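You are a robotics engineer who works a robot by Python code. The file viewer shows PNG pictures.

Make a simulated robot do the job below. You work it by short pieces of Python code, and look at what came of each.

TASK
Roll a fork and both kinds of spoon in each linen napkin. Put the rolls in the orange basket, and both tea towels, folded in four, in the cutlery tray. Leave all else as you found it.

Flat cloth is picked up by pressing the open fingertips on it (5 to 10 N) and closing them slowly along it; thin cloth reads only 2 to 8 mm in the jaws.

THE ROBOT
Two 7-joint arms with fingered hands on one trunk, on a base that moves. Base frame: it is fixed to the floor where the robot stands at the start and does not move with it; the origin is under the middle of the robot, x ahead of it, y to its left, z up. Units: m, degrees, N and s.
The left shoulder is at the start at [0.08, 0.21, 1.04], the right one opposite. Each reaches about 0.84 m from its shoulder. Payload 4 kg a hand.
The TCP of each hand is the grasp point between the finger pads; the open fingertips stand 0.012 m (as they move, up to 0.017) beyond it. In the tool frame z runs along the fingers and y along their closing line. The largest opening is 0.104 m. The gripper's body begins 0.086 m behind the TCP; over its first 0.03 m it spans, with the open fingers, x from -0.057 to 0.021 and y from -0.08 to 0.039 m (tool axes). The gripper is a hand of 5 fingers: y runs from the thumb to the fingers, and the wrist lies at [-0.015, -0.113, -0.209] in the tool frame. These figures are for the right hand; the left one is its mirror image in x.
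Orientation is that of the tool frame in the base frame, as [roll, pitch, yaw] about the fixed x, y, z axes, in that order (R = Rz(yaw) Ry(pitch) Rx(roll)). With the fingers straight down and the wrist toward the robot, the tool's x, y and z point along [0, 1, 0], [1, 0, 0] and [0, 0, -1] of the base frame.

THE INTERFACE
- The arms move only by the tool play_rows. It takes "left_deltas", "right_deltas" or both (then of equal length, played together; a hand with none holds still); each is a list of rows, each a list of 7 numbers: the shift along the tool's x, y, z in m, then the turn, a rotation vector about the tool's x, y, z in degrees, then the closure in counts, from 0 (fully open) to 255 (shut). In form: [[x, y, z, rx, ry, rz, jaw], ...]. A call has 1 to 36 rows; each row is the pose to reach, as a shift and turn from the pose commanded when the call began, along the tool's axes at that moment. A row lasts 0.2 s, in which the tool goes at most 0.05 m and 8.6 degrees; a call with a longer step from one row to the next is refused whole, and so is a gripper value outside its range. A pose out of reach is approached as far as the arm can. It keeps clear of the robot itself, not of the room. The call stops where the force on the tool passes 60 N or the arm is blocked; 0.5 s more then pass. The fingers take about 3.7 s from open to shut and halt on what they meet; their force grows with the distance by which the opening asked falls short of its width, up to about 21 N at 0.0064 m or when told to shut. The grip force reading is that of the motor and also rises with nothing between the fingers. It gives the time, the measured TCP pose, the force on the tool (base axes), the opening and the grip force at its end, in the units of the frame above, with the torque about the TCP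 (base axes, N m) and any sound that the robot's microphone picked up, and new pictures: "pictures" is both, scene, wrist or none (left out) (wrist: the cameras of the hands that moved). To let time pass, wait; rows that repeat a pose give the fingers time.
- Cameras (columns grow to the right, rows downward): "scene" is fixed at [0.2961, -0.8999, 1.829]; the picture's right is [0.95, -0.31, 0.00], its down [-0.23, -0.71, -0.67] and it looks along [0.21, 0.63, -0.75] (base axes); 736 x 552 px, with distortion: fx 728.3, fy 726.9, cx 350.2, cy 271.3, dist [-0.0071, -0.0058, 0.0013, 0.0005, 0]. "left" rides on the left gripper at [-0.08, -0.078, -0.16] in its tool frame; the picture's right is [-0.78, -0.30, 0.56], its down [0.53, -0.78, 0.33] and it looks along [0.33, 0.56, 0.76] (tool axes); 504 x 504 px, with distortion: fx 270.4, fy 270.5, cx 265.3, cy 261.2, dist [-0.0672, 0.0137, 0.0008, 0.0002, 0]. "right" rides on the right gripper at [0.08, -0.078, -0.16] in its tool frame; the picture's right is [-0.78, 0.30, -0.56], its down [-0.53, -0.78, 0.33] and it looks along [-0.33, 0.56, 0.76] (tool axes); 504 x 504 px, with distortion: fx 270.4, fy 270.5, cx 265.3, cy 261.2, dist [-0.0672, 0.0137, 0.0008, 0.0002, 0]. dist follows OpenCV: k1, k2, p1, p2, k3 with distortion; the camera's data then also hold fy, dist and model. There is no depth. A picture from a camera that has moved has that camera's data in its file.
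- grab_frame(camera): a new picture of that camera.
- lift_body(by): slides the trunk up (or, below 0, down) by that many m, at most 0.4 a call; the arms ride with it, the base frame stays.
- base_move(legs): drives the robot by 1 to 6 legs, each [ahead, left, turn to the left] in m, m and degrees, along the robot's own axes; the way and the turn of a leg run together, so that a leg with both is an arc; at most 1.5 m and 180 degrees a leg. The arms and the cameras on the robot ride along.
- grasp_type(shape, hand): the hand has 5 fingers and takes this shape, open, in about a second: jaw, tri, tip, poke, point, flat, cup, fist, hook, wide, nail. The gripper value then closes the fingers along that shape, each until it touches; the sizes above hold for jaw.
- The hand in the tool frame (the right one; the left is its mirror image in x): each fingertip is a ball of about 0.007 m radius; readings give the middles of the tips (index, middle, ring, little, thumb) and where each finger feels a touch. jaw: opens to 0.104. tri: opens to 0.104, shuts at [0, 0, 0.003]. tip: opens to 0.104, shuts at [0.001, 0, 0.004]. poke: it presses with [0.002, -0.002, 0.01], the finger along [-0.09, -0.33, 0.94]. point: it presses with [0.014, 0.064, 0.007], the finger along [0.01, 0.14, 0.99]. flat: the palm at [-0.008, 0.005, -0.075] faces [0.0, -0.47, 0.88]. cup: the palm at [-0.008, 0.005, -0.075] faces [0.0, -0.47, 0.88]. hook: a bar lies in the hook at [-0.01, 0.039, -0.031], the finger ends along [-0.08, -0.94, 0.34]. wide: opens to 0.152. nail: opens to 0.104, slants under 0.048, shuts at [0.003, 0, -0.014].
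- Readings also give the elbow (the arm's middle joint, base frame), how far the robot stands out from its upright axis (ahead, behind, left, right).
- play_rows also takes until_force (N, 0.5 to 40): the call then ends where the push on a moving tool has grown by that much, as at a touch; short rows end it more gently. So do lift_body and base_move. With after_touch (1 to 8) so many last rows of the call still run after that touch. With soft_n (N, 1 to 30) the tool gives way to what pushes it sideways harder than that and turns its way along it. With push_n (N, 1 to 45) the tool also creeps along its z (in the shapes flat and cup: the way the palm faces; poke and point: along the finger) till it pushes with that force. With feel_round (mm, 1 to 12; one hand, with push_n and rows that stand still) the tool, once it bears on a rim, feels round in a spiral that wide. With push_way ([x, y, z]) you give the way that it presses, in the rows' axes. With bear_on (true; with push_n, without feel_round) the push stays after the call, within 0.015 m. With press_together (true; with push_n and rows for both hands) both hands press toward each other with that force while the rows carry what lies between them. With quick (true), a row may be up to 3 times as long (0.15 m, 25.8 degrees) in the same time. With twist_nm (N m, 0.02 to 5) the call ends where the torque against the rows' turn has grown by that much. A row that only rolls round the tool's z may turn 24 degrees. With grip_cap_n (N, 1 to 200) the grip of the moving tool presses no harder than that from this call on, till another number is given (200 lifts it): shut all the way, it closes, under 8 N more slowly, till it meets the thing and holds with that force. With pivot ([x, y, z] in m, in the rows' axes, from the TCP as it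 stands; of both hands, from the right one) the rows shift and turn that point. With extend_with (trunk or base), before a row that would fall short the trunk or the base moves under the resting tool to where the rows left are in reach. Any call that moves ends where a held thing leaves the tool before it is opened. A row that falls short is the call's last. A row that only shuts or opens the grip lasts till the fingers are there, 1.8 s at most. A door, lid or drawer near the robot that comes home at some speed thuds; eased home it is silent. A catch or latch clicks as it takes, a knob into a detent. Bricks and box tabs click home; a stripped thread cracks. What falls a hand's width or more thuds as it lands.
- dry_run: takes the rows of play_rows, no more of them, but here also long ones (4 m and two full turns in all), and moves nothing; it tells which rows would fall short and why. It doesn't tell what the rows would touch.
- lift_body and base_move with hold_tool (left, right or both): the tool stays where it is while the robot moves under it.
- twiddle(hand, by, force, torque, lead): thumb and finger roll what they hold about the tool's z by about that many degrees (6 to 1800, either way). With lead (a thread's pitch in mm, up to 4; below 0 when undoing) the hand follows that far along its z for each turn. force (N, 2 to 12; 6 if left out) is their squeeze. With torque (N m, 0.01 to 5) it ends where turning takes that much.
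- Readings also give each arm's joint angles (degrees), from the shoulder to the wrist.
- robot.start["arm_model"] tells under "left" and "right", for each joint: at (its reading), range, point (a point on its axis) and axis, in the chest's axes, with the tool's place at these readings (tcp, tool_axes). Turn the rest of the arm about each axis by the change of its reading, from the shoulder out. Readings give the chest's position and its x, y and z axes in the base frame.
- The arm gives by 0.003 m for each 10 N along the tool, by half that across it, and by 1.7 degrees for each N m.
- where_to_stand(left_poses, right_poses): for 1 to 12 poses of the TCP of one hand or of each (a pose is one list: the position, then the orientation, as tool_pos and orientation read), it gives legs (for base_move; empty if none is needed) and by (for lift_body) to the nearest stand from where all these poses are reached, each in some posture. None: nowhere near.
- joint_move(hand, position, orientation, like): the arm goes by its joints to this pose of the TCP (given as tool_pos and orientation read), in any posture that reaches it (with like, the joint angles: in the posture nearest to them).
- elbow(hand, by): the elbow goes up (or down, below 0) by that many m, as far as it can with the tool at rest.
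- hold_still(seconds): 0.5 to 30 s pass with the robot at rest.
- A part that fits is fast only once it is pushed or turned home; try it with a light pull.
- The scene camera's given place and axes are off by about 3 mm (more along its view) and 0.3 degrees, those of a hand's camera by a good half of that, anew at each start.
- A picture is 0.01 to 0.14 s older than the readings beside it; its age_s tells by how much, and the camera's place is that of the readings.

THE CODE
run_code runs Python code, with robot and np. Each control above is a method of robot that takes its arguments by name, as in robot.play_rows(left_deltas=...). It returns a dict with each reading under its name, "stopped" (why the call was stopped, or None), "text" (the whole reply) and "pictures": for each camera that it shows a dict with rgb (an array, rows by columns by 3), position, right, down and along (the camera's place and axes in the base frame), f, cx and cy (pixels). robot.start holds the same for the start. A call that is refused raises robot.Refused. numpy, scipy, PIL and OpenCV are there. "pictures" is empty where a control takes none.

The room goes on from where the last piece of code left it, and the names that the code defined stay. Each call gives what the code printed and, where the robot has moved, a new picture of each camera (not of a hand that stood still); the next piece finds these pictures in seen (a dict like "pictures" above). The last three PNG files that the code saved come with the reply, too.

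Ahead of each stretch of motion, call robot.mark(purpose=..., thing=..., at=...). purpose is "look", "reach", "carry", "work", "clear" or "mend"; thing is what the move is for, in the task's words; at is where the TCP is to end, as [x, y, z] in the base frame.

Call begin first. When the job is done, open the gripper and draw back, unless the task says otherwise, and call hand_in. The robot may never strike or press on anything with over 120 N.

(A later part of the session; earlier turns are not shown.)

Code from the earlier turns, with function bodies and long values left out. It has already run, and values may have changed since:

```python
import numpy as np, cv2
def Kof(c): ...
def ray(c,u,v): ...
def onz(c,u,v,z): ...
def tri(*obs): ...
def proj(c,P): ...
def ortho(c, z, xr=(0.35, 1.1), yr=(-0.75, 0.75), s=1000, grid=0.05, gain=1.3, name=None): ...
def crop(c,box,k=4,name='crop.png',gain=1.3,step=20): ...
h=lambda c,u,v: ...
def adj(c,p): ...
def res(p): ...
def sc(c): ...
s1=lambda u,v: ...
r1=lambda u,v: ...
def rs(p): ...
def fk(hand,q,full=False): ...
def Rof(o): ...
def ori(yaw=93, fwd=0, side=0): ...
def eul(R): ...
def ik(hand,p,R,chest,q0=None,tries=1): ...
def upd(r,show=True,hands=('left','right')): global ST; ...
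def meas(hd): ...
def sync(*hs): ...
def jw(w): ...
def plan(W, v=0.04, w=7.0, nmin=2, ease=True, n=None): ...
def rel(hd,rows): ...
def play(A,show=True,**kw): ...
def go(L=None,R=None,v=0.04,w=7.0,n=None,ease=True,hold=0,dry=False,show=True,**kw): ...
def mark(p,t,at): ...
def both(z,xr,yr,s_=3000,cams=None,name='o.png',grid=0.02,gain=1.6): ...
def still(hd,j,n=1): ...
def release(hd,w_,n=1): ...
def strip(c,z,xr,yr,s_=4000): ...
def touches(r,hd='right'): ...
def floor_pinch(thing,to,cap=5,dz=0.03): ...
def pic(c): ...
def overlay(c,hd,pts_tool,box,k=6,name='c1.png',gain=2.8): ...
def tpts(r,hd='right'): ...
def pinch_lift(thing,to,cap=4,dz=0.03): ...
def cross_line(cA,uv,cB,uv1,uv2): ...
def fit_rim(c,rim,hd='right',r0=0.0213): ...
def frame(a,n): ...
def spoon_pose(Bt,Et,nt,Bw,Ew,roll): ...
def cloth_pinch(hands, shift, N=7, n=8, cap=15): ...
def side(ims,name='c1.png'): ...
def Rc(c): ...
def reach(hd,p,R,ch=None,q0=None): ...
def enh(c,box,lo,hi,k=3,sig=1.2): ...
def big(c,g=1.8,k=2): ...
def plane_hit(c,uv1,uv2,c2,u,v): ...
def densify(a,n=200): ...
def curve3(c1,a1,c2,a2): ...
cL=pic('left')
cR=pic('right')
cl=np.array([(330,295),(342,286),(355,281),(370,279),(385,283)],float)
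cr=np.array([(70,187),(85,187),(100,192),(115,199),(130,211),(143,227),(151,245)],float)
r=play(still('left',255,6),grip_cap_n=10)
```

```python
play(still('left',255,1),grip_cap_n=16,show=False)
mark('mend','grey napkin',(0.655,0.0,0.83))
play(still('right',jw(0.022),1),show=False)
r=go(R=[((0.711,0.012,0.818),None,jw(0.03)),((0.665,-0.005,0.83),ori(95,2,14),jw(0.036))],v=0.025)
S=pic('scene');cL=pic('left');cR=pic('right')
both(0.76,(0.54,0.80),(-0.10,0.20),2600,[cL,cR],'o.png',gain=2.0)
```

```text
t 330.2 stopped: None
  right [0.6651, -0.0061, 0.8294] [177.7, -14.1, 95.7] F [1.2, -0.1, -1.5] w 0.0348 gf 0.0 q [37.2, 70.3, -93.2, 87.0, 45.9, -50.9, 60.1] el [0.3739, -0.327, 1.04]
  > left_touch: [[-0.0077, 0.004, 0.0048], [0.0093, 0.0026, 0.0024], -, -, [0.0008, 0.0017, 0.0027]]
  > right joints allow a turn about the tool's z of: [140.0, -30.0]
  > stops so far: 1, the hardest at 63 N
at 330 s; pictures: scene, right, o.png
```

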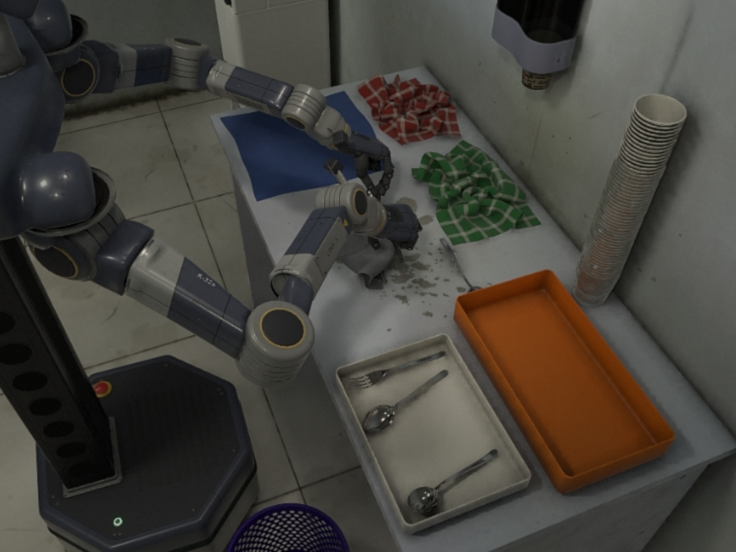

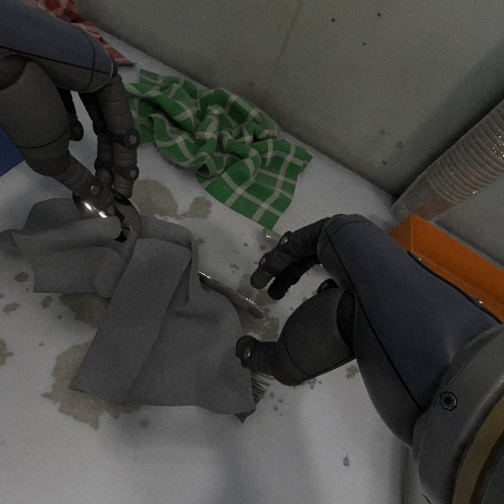

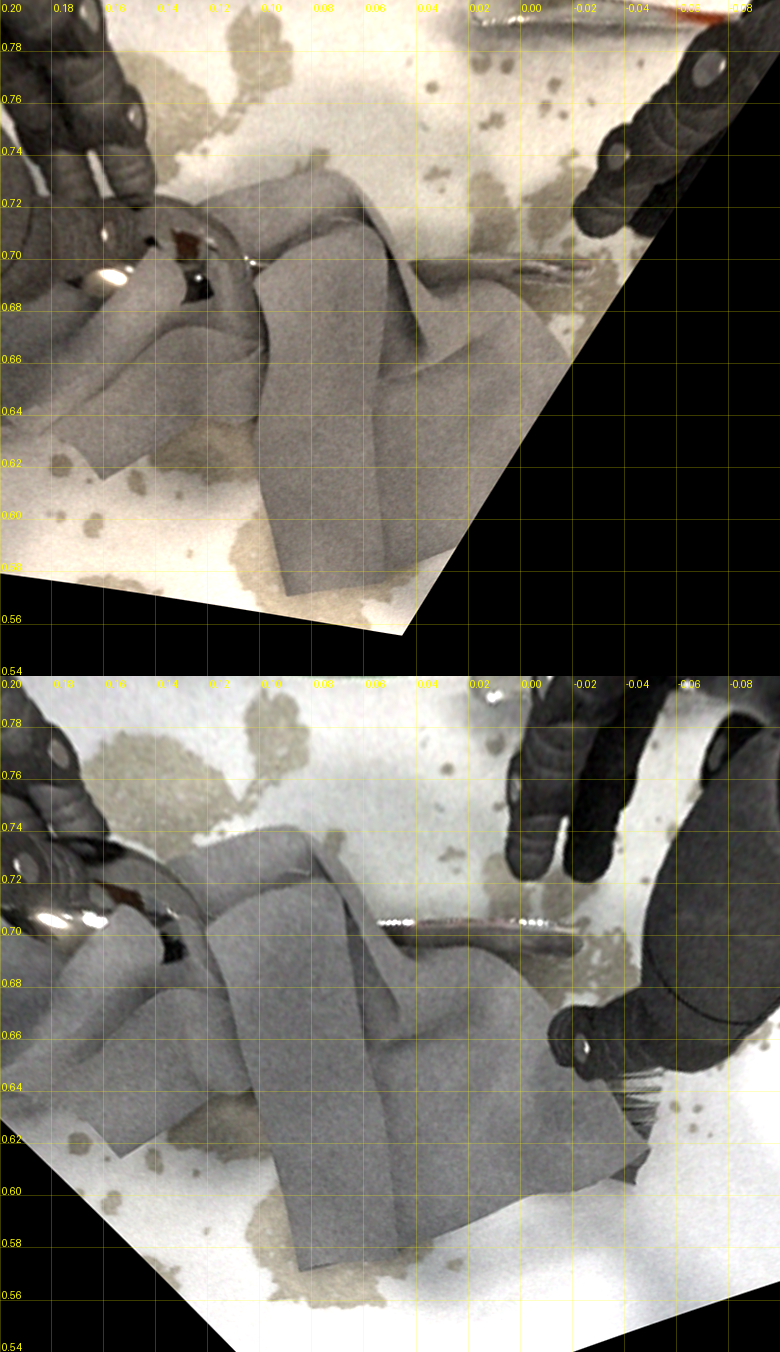

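```python
mark('mend','grey napkin',(0.589,0.068,0.765))
r=go(R=[((0.60,0.055,0.81),ori(118,2,6),jw(0.031)),((0.589,0.068,0.768),ori(125,1.5,3),jw(0.031))],v=0.03,show=False)
r=cloth_pinch(('right',),(0,0,0),N=7,n=9,cap=16)
```

```text
t 333.1 stopped: None
  right [0.5887, 0.0677, 0.7626] [178.2, -2.9, 125.2] F [0.2, -1.2, 7.7] w 0.0317 gf 0.0 q [29.6, 67.6, -104.0, 88.7, 43.4, -43.0, 43.2] el [0.394, -0.295, 1.03]
  > left_mean force: [0.32, -0.26, 1.71]
  > left_touch: [[-0.008, 0.003, 0.0033], [0.0086, 0.0025, 0.0026], -, -, [0.001, 0.001, 0.0028]]
  > right_mean force: [0.63, -1.05, 3.31]
  > right_touch: [-, -, -, -, [0.0038, -0.0274, 0.0115]]
  > right joints allow a turn about the tool's z of: [100.0, -20.0]
  > stops so far: 1, the hardest at 63 N
t 336.9 stopped: None
  right [0.5898, 0.0681, 0.7614] [177.9, -2.9, 125.1] F [1.0, -0.5, 7.0] w 0.0044 gf 16.0 q [29.7, 67.3, -104.0, 88.5, 43.0, -42.8, 43.2] el [0.393, -0.295, 1.029]
  > left_mean force: [0.65, 0.02, 0.68]
  > left_touch: [[-0.0081, 0.0021, 0.0025], [0.0099, 0.0022, 0.0028], -, -, [0.001, 0.0005, 0.002]]
  > right_mean force: [1.02, -1.09, 6.68]
  > right joints allow a turn about the tool's z of: [100.0, -20.0]
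  > stops so far: 1, the hardest at 63 N
right [[0.0085, 0.0081, 0.0038], [-0.0092, 0.0067, 0.0031], [-0.0249, -0.0054, -0.0642], [-0.0371, -0.006, -0.0703], [0.0008, -0.0031, 0.0013]]
at 337 s; pictures: scene, right
```

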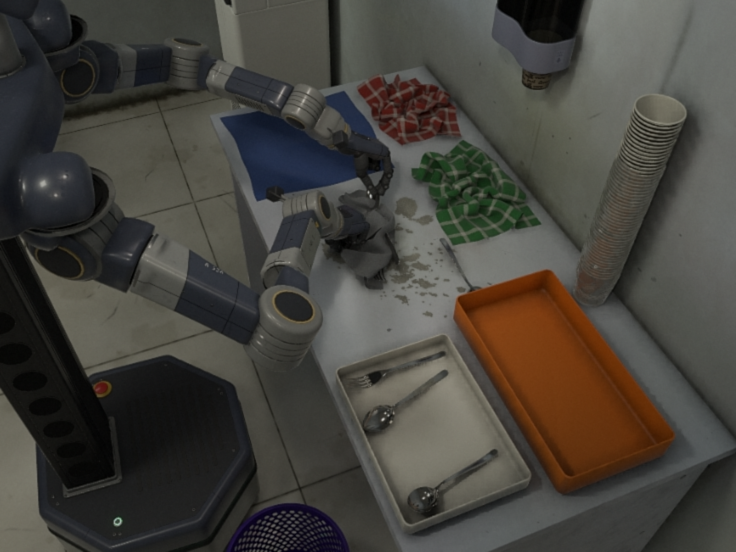

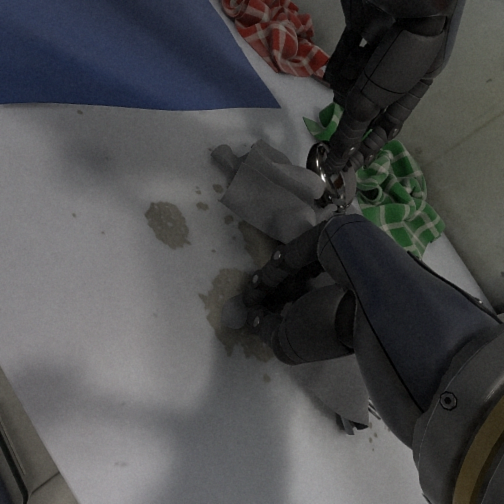

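```python
sync()
mark('mend','oval spoon',(0.68,0.30,0.815))
r=go(L=[((0.688,0.21,0.82),ori(88,2,-16),255),((0.675,0.295,0.815),ori(78,2,-16),255)],v=0.012,w=4,grip_cap_n=18)
print(r['right_contact_force'],r['right_grip_width'])
```

```text
t 340.4 stopped: stopped in row 13 (right hand): the held thing left the tool; the commanded pose is now the measured one
  left [0.6779, 0.2819, 0.8161] [177.8, 15.7, 78.9] F [-0.8, -0.7, 0.5] w 0.0 gf 18.1 q [54.1, 66.9, -88.9, 78.3, 71.7, -44.8, 17.1] el [0.304, 0.515, 1.022]
  > left_touch: [[-0.0066, 0.0024, 0.0029], [0.0088, 0.0004, 0.0034], -, -, [0.0001, -0.0005, 0.0014]]
  > left joints allow a turn about the tool's z of: [90.0, -140.0]
  > stops so far: 1, the hardest at 63 N
  > stopped in row 13 (right hand): the held thing left the tool; the commanded pose is now the measured one
[-0.8, 0.1, 3.0] 0.0
at 340 s; pictures: scene, right, left
```

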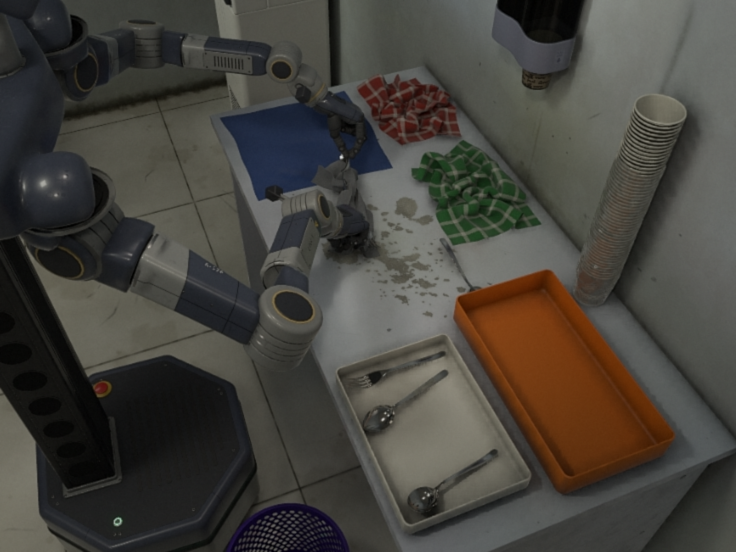

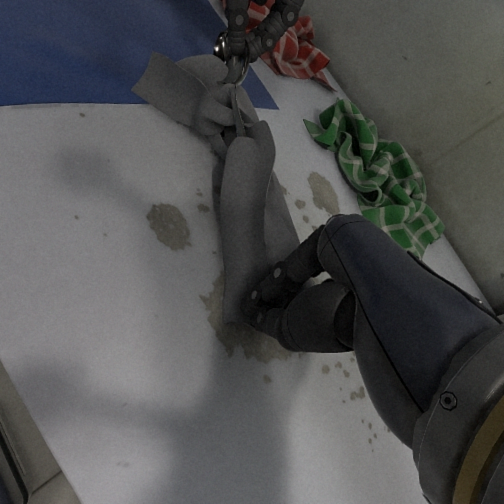

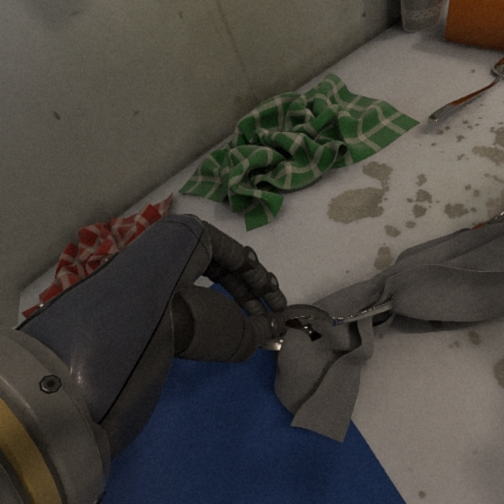

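```python
S=pic('scene');cL=pic('left');cR=pic('right')
both(0.76,(0.54,0.76),(0.0,0.36),2600,[cL,cR],'o.png',gain=2.2)
side([crop(cL,(250,190,504,450),3,None,gain=2.4),crop(cR,(120,20,340,380),3,None,gain=2.6)],'c1.png')
crop(S,(300,130,400,270),7,'c0.png',gain=2.0,step=10)
```

```text
at 341 s; pictures: o.png, c1.png, c0.png
```

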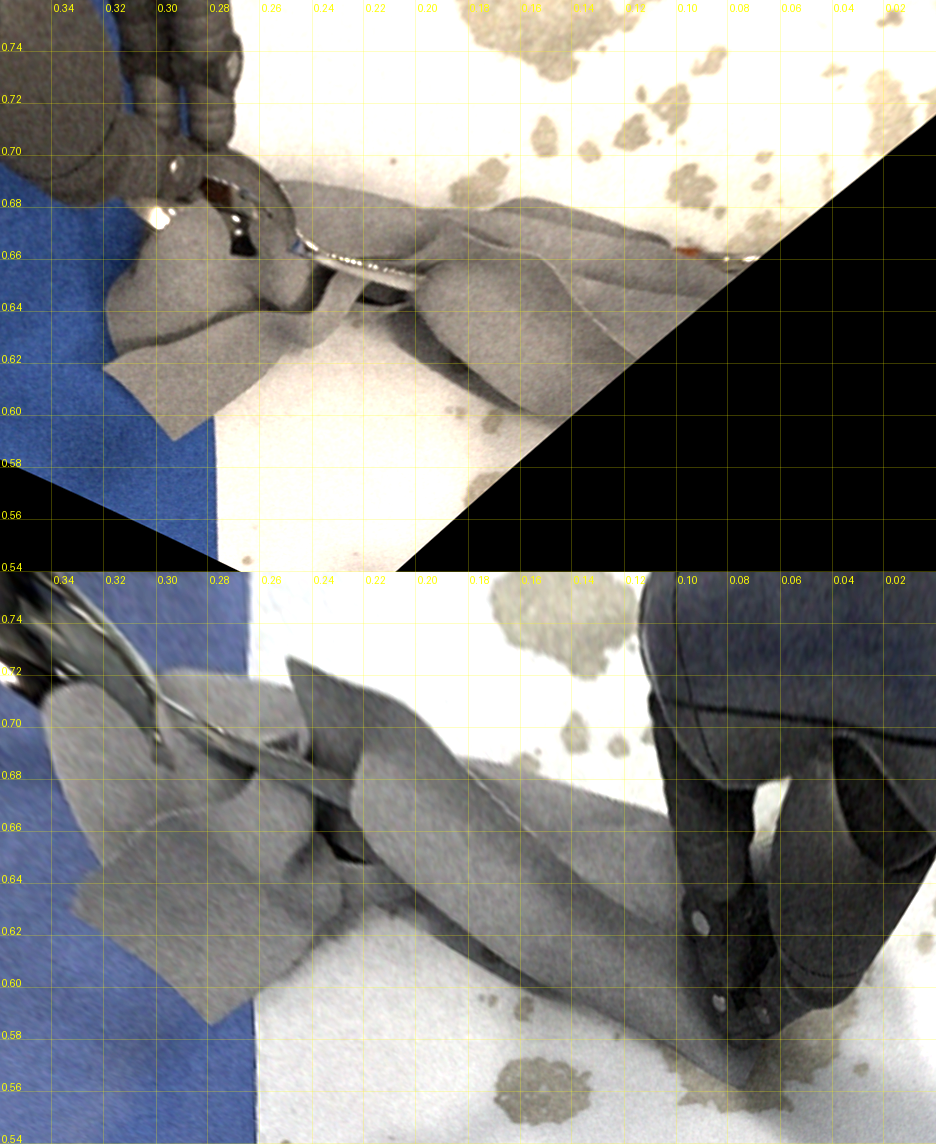

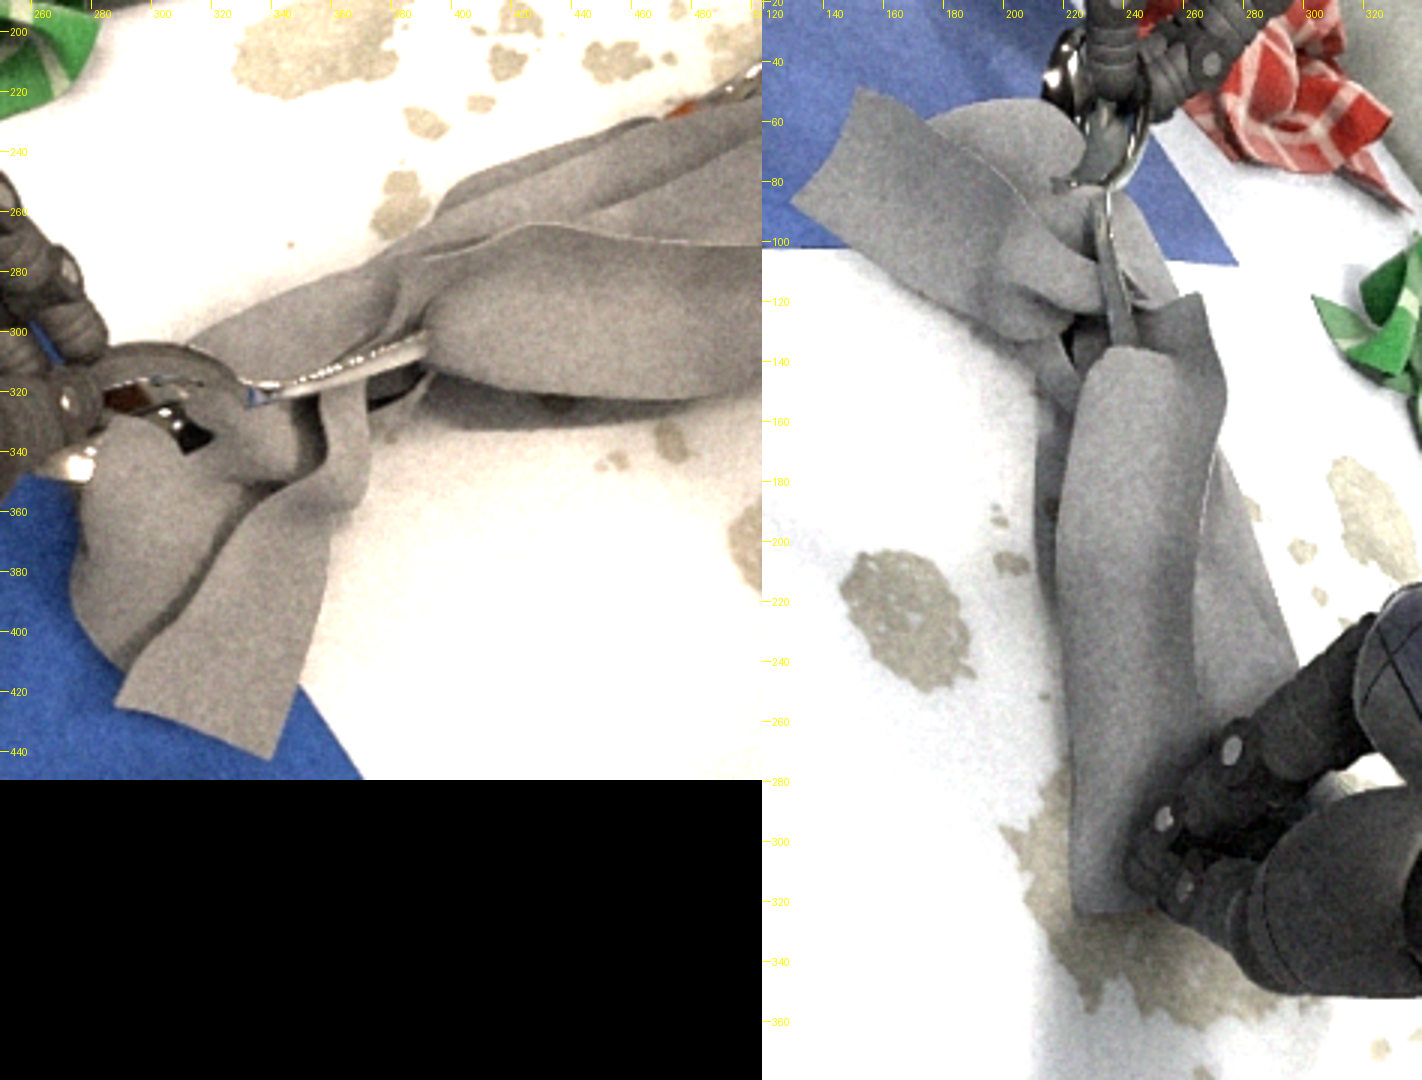

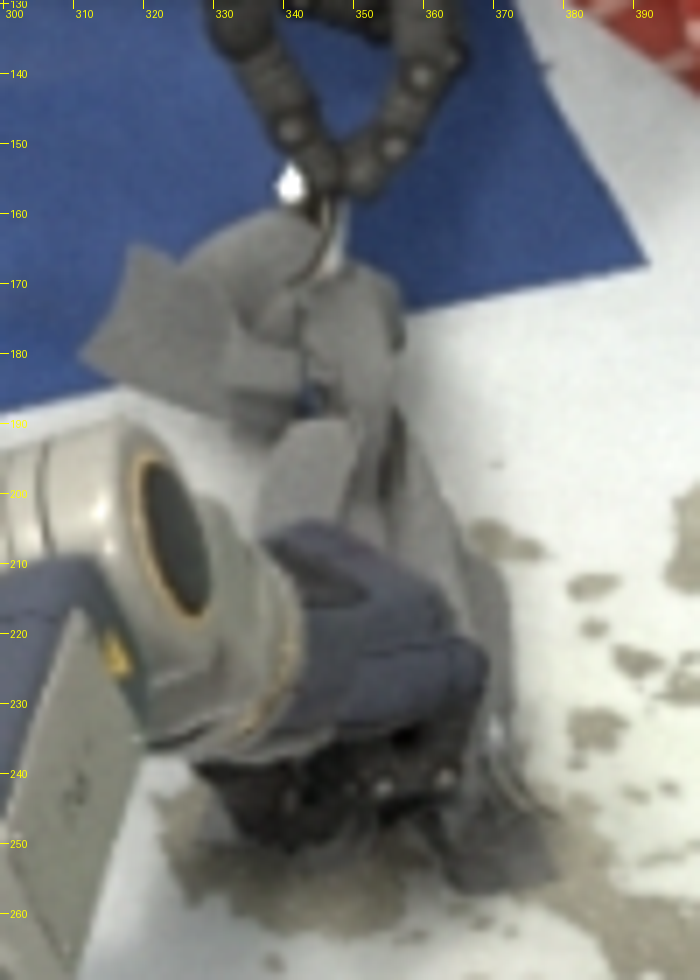

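```python
sync()
mark('mend','grey napkin',(0.64,0.25,0.97))
r=go(L=[((0.672,0.275,0.86),None,255),((0.65,0.255,0.97),ori(85,2,-14),255)],
     R=[((0.585,0.05,0.80),ori(115,2,6),jw(0.03)),((0.58,-0.03,0.86),ori(95,5,15),jw(0.06))],v=0.015,w=4)
S=pic('scene');cL=pic('left');cR=pic('right')
crop(S,(280,60,430,290),4,'c0.png',gain=2.0,step=10)
```

```text
t 344.4 stopped: None
  left [0.65, 0.2547, 0.9698] [177.9, 14.1, 84.5] F [-0.4, 0.6, -1.0] w 0.0 gf 18.2 q [53.9, 83.8, -78.6, 94.5, 71.9, -62.4, 40.7] el [0.319, 0.532, 1.103]
  right [0.5804, -0.0306, 0.8594] [174.6, -14.7, 96.3] F [-0.6, 0.8, -1.0] w 0.0594 gf 0.0 q [53.1, 67.0, -95.7, 110.7, 37.1, -58.3, 65.5] el [0.311, -0.374, 1.024]
  > left_touch: [[-0.0068, 0.0017, 0.0026], [0.0092, 0.0026, 0.0033], -, -, [0.0006, 0.0003, 0.0016]]
  > left joints allow a turn about the tool's z of: [120.0, -140.0]
  > right joints allow a turn about the tool's z of: [120.0, -30.0]
  > stops so far: 1, the hardest at 63 N
at 345 s; pictures: scene, right, left, c0.png
```

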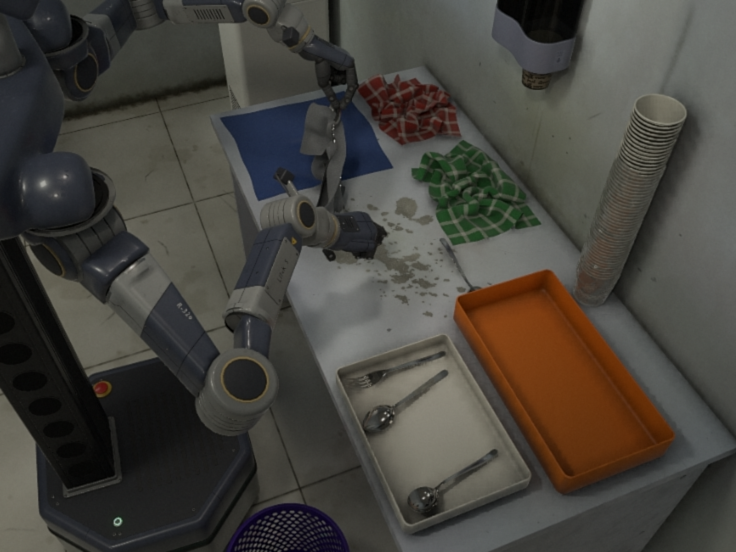

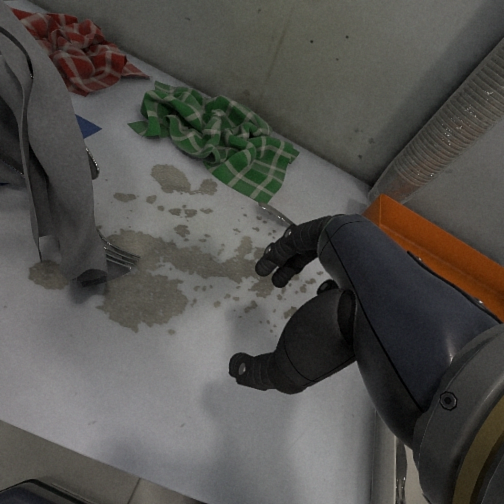

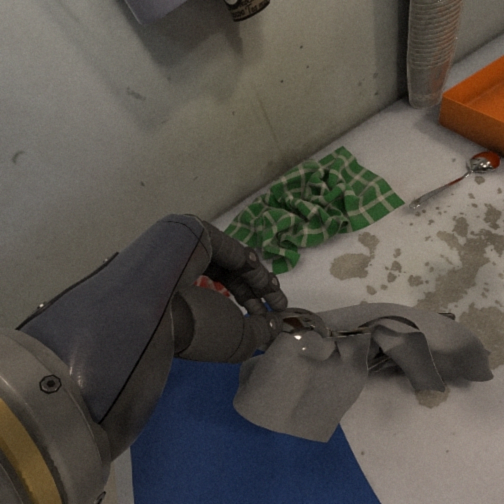

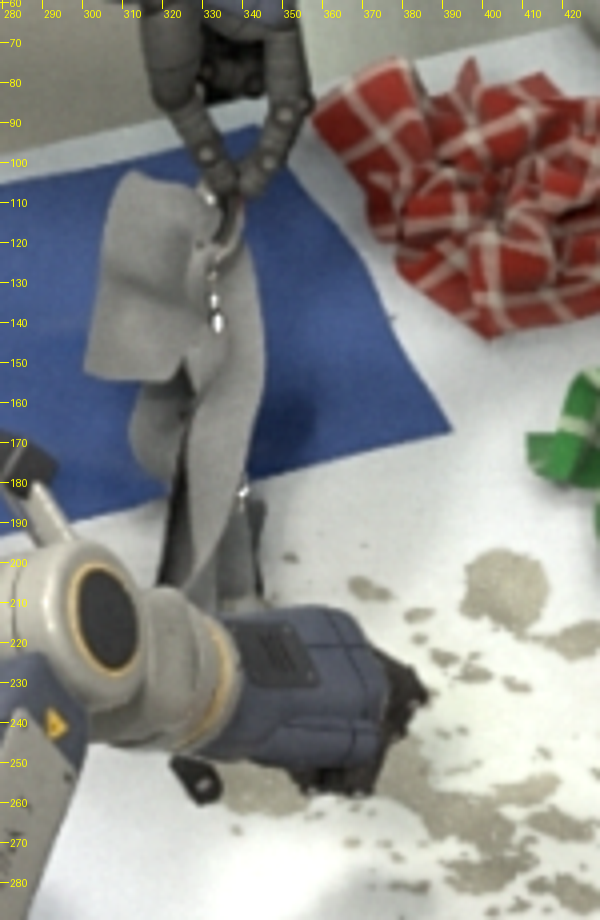

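```python
side([crop(cL,(220,270,504,460),4,None,gain=2.2),crop(cR,(0,0,160,310),3,None,gain=2.4)],'c1.png')
crop(S,(290,90,360,220),8,'c0.png',gain=2.0,step=10)
print('tine',tri((cL,453,316),(cR,136,264)))
```

```text
tine (array([0.6172, 0.0897, 0.7674]), [0.0067, 0.0067])
at 345 s; pictures: c1.png, c0.png
```

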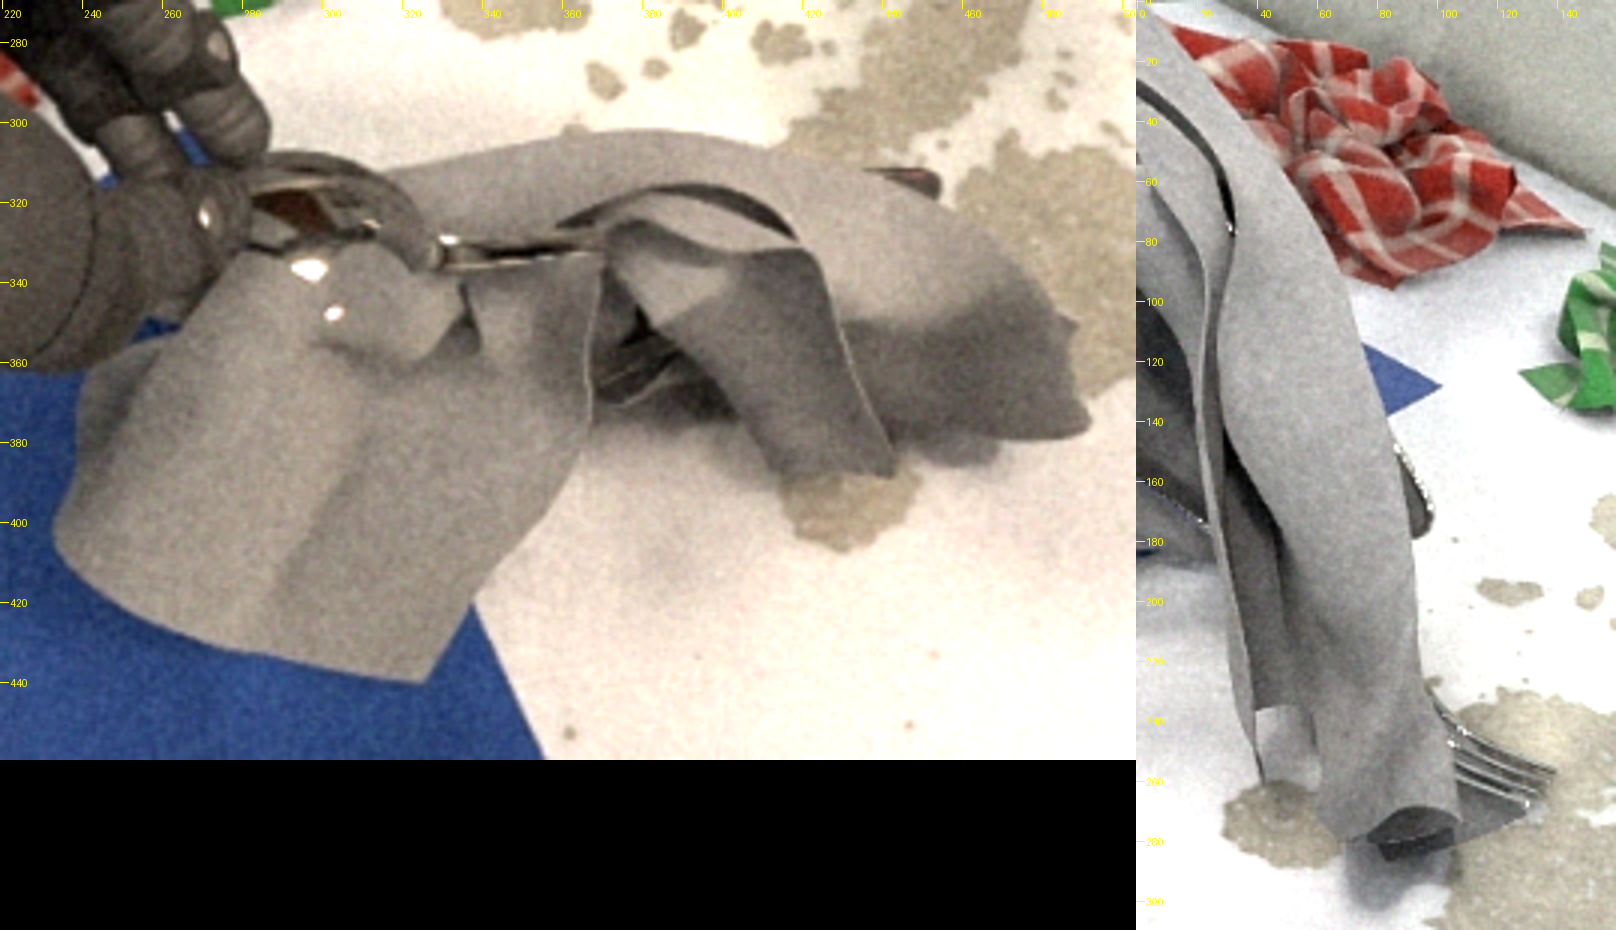

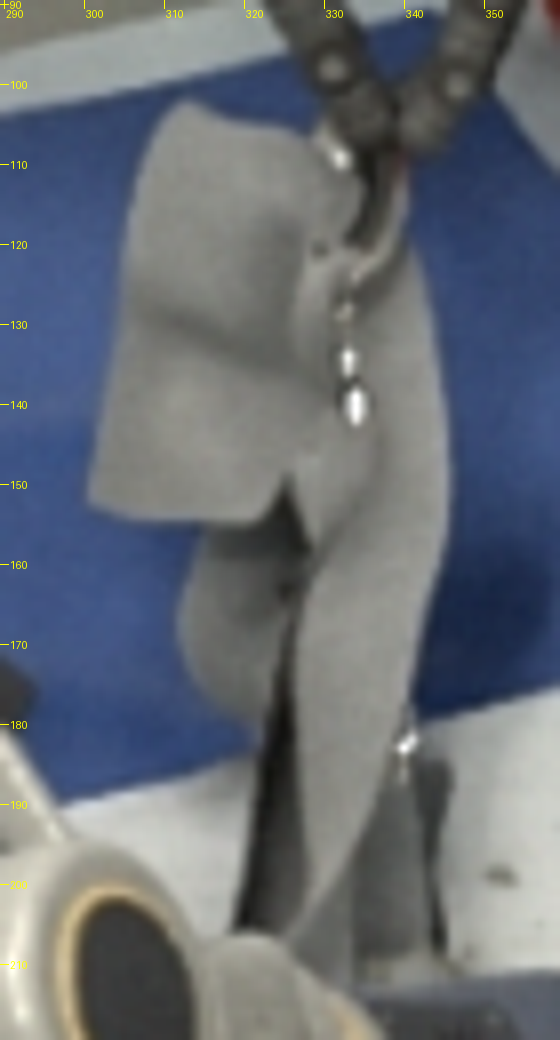

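```python
print('end',tri((cL,452,316),(cR,96,176)))
mark('mend','fork',(0.645,0.27,1.04))
r=go(L=[((0.645,0.265,1.04),ori(85,4,-10),255)],v=0.01,w=4)
S=pic('scene');cL=pic('left');cR=pic('right')
crop(S,(280,40,400,240),5,'c0.png',gain=2.0,step=10)
side([crop(cL,(220,270,504,460),3,None,gain=2.2),crop(cR,(0,0,180,310),3,None,gain=2.4)],'c1.png')
```

```text
end (array([0.6078, 0.1235, 0.8665]), [0.0001, 0.0001])
t 347.0 stopped: None
  left [0.6452, 0.2645, 1.0401] [175.8, 10.2, 84.1] F [-1.0, 0.2, -1.6] w 0.0 gf 17.5 q [54.0, 92.8, -71.8, 94.9, 77.0, -69.2, 40.3] el [0.32, 0.533, 1.146]
  > left_touch: [[-0.0073, 0.0001, 0.0032], [0.0096, 0.002, 0.0025], -, -, [0.0018, 0.0004, 0.0027]]
  > left joints allow a turn about the tool's z of: [120.0, -110.0]
  > stops so far: 1, the hardest at 63 N
at 347 s; pictures: scene, left, c0.png, c1.png
```

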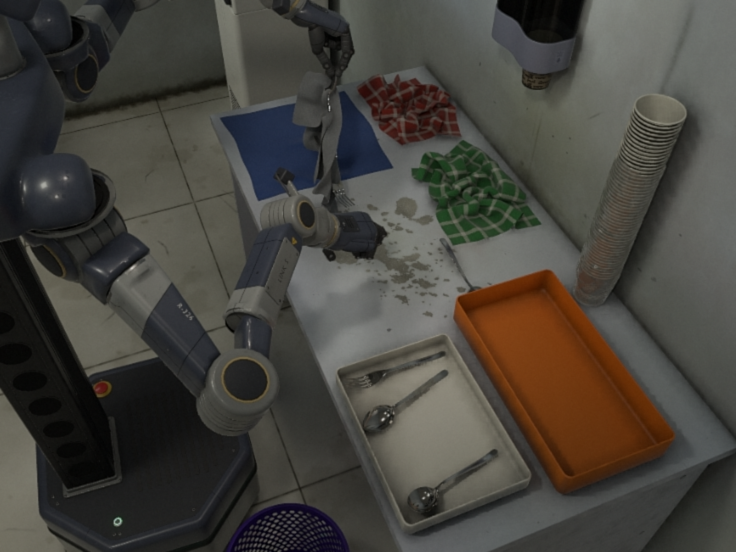

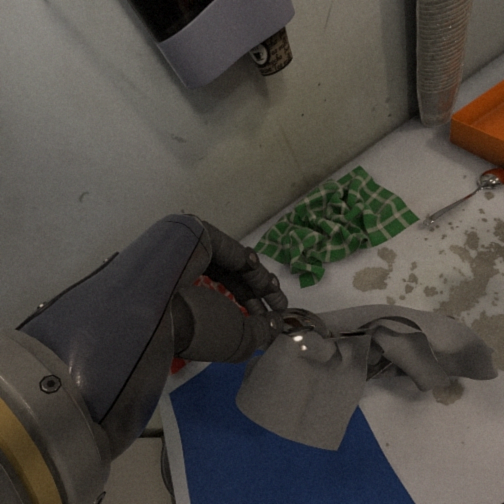

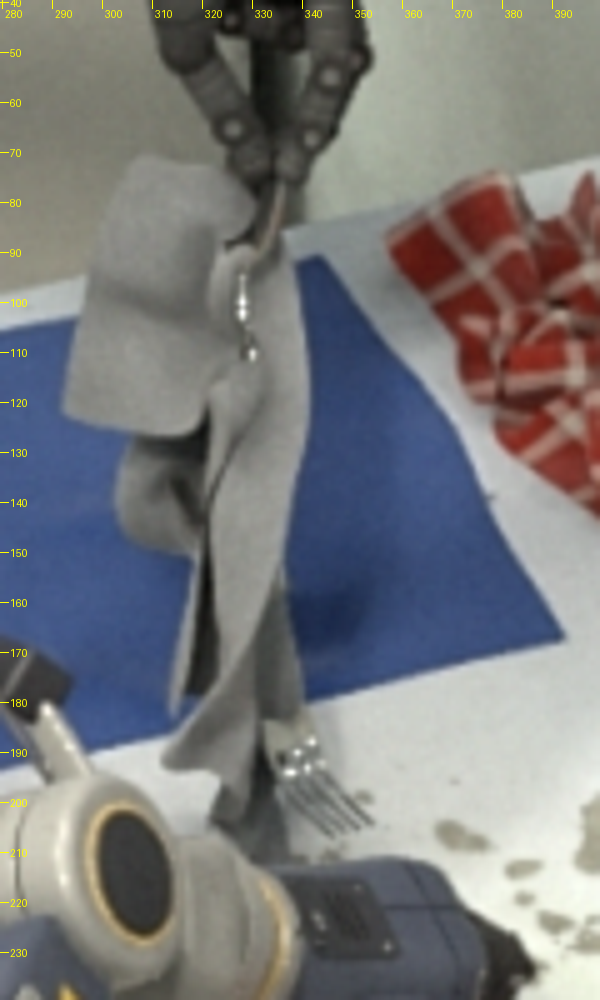

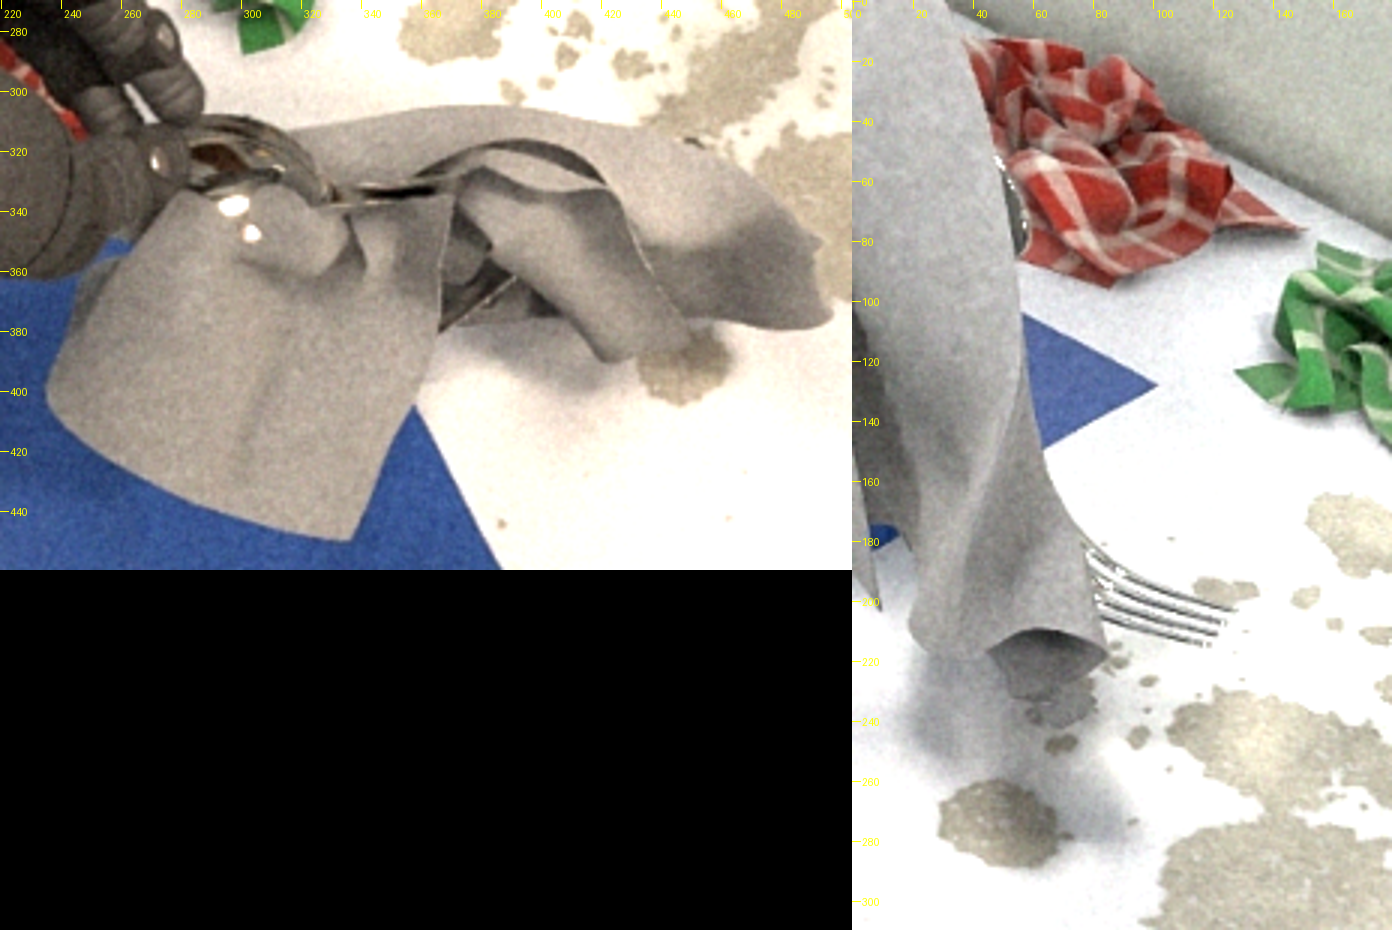

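```python
side([crop(S,(320,170,370,220),14,None,gain=1.7,step=5),crop(cR,(55,155,145,235),9,None,gain=1.7,step=10)],'c1.png')
for a,b in(((353.5,204),(128,203)),((345.5,206.5),(119,215)),((343,189),(80,183)),((335,193),(82,205))):print(tri((S,*a),(cR,*b)))
```

```text
(array([0.6323, 0.1158, 0.8241]), [0.0008, 0.0008])
(array([0.6138, 0.1106, 0.8275]), [0.0006, 0.0006])
(array([0.6239, 0.1592, 0.8278]), [0.0022, 0.0022])
(array([0.5963, 0.1293, 0.8474]), [0.0049, 0.0049])
at 347 s; pictures: c1.png
```

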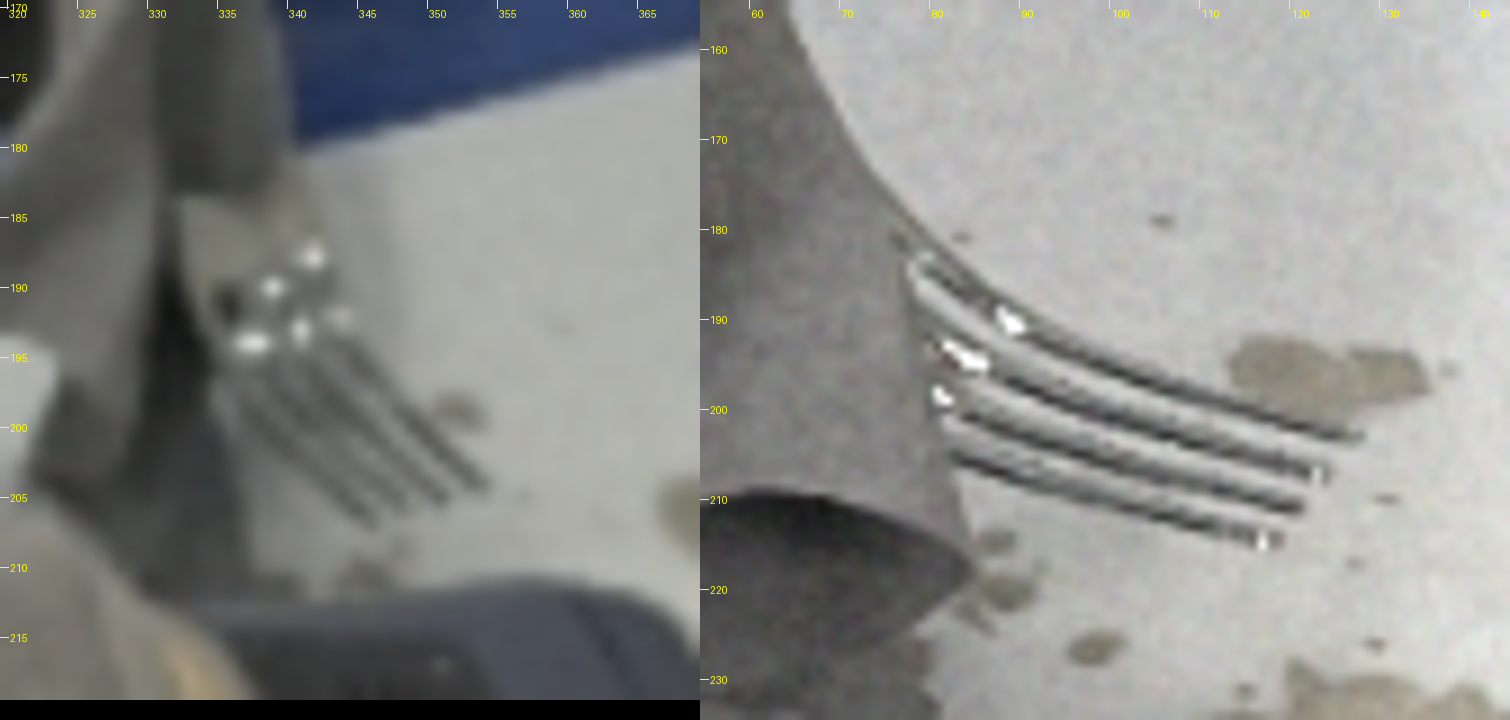

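```python
mark('mend','fork',(0.619,0.128,0.831))
r=go(R=[((0.622,0.06,0.862),ori(102,1,22),jw(0.036)),((0.624,0.098,0.852),ori(104,1,24),jw(0.034))],v=0.03)
S=pic('scene');cL=pic('left');cR=pic('right')
side([crop(S,(310,160,380,230),10,None,gain=1.7,step=5),crop(cR,(150,230,290,370),5,None,gain=1.9,step=10)],'c1.png')
```

```text
t 348.9 stopped: None
  right [0.6245, 0.0976, 0.8514] [178.8, -23.8, 104.4] F [-0.1, -0.8, 0.5] w 0.0334 gf 0.1 q [29.2, 67.3, -88.5, 88.5, 51.1, -49.1, 58.7] el [0.392, -0.293, 1.024]
  > left_touch: [[-0.0059, 0.0015, 0.003], [0.0084, 0.0018, 0.0031], -, -, [0.0015, -0.0006, 0.0023]]
  > right joints allow a turn about the tool's z of: [140.0, -20.0]
  > stops so far: 1, the hardest at 63 N
at 349 s; pictures: scene, right, c1.png
```

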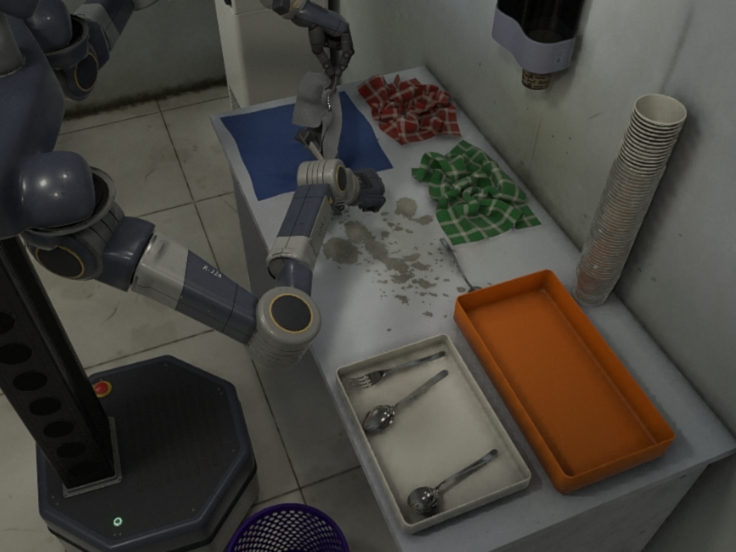

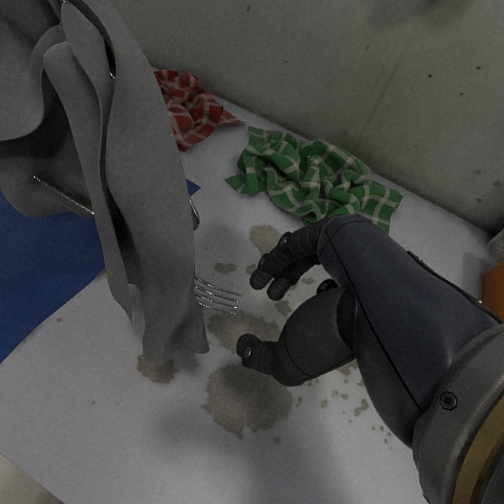

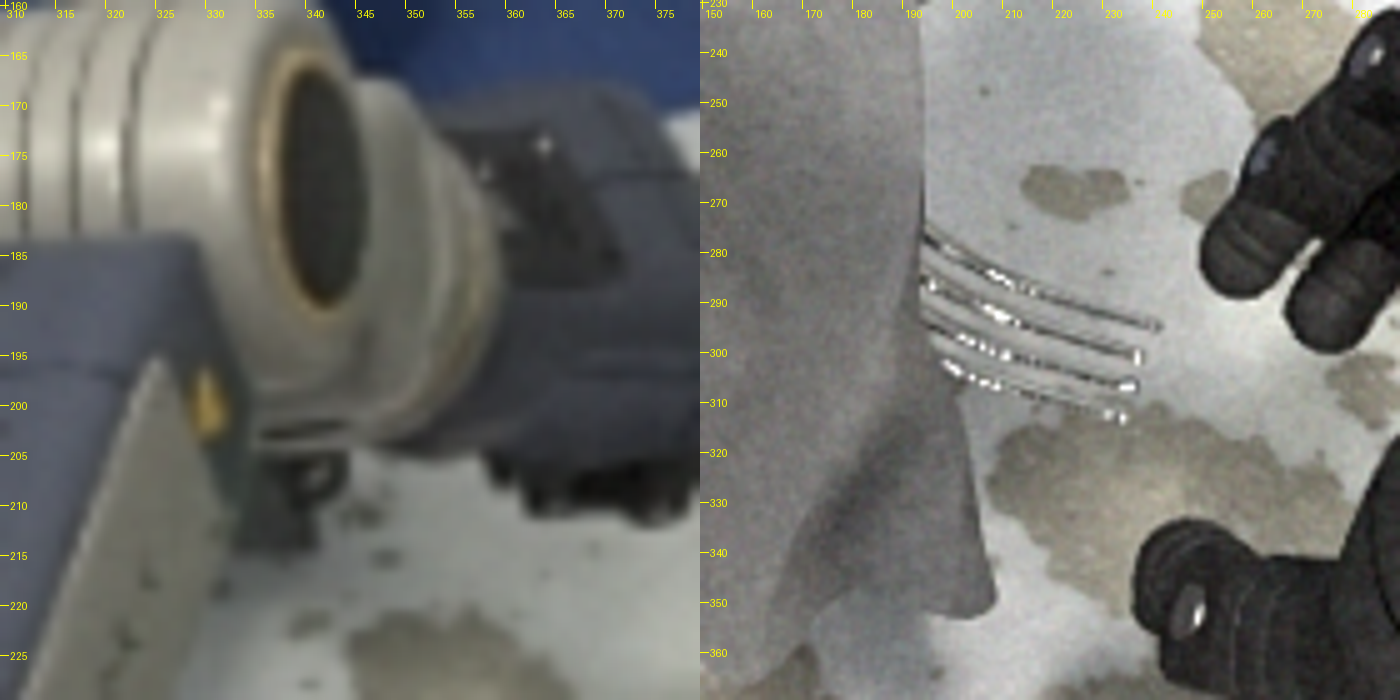

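```python
print(proj(cR,[[0.6323,0.1158,0.8241],[0.6138,0.1106,0.8275]]).round(1))
print(onz(cR,241,295,0.8241).round(4),onz(cR,235,313,0.8275).round(4),onz(cR,210,285,0.826).round(4),onz(cR,205,306,0.829).round(4))
```

```text
[[240.7 304. ]
 [233.5 323.7]]
[0.6393 0.1202 0.8241] [0.6217 0.1146 0.8275] [0.6303 0.1457 0.826 ] [0.612  0.1367 0.829 ]
at 349 s; pictures: none, as the robot has not moved
```

```python
cR0=cR
r=go(R=[((0.626,0.129,0.828),ori(105,1,24),jw(0.034))],v=0.015,show=False)
cR=pic('right')
crop(cR,(170,240,300,370),7,'c1.png',gain=2.0,step=10)
```

```text
at 350 s; pictures: scene, right, c1.png
```

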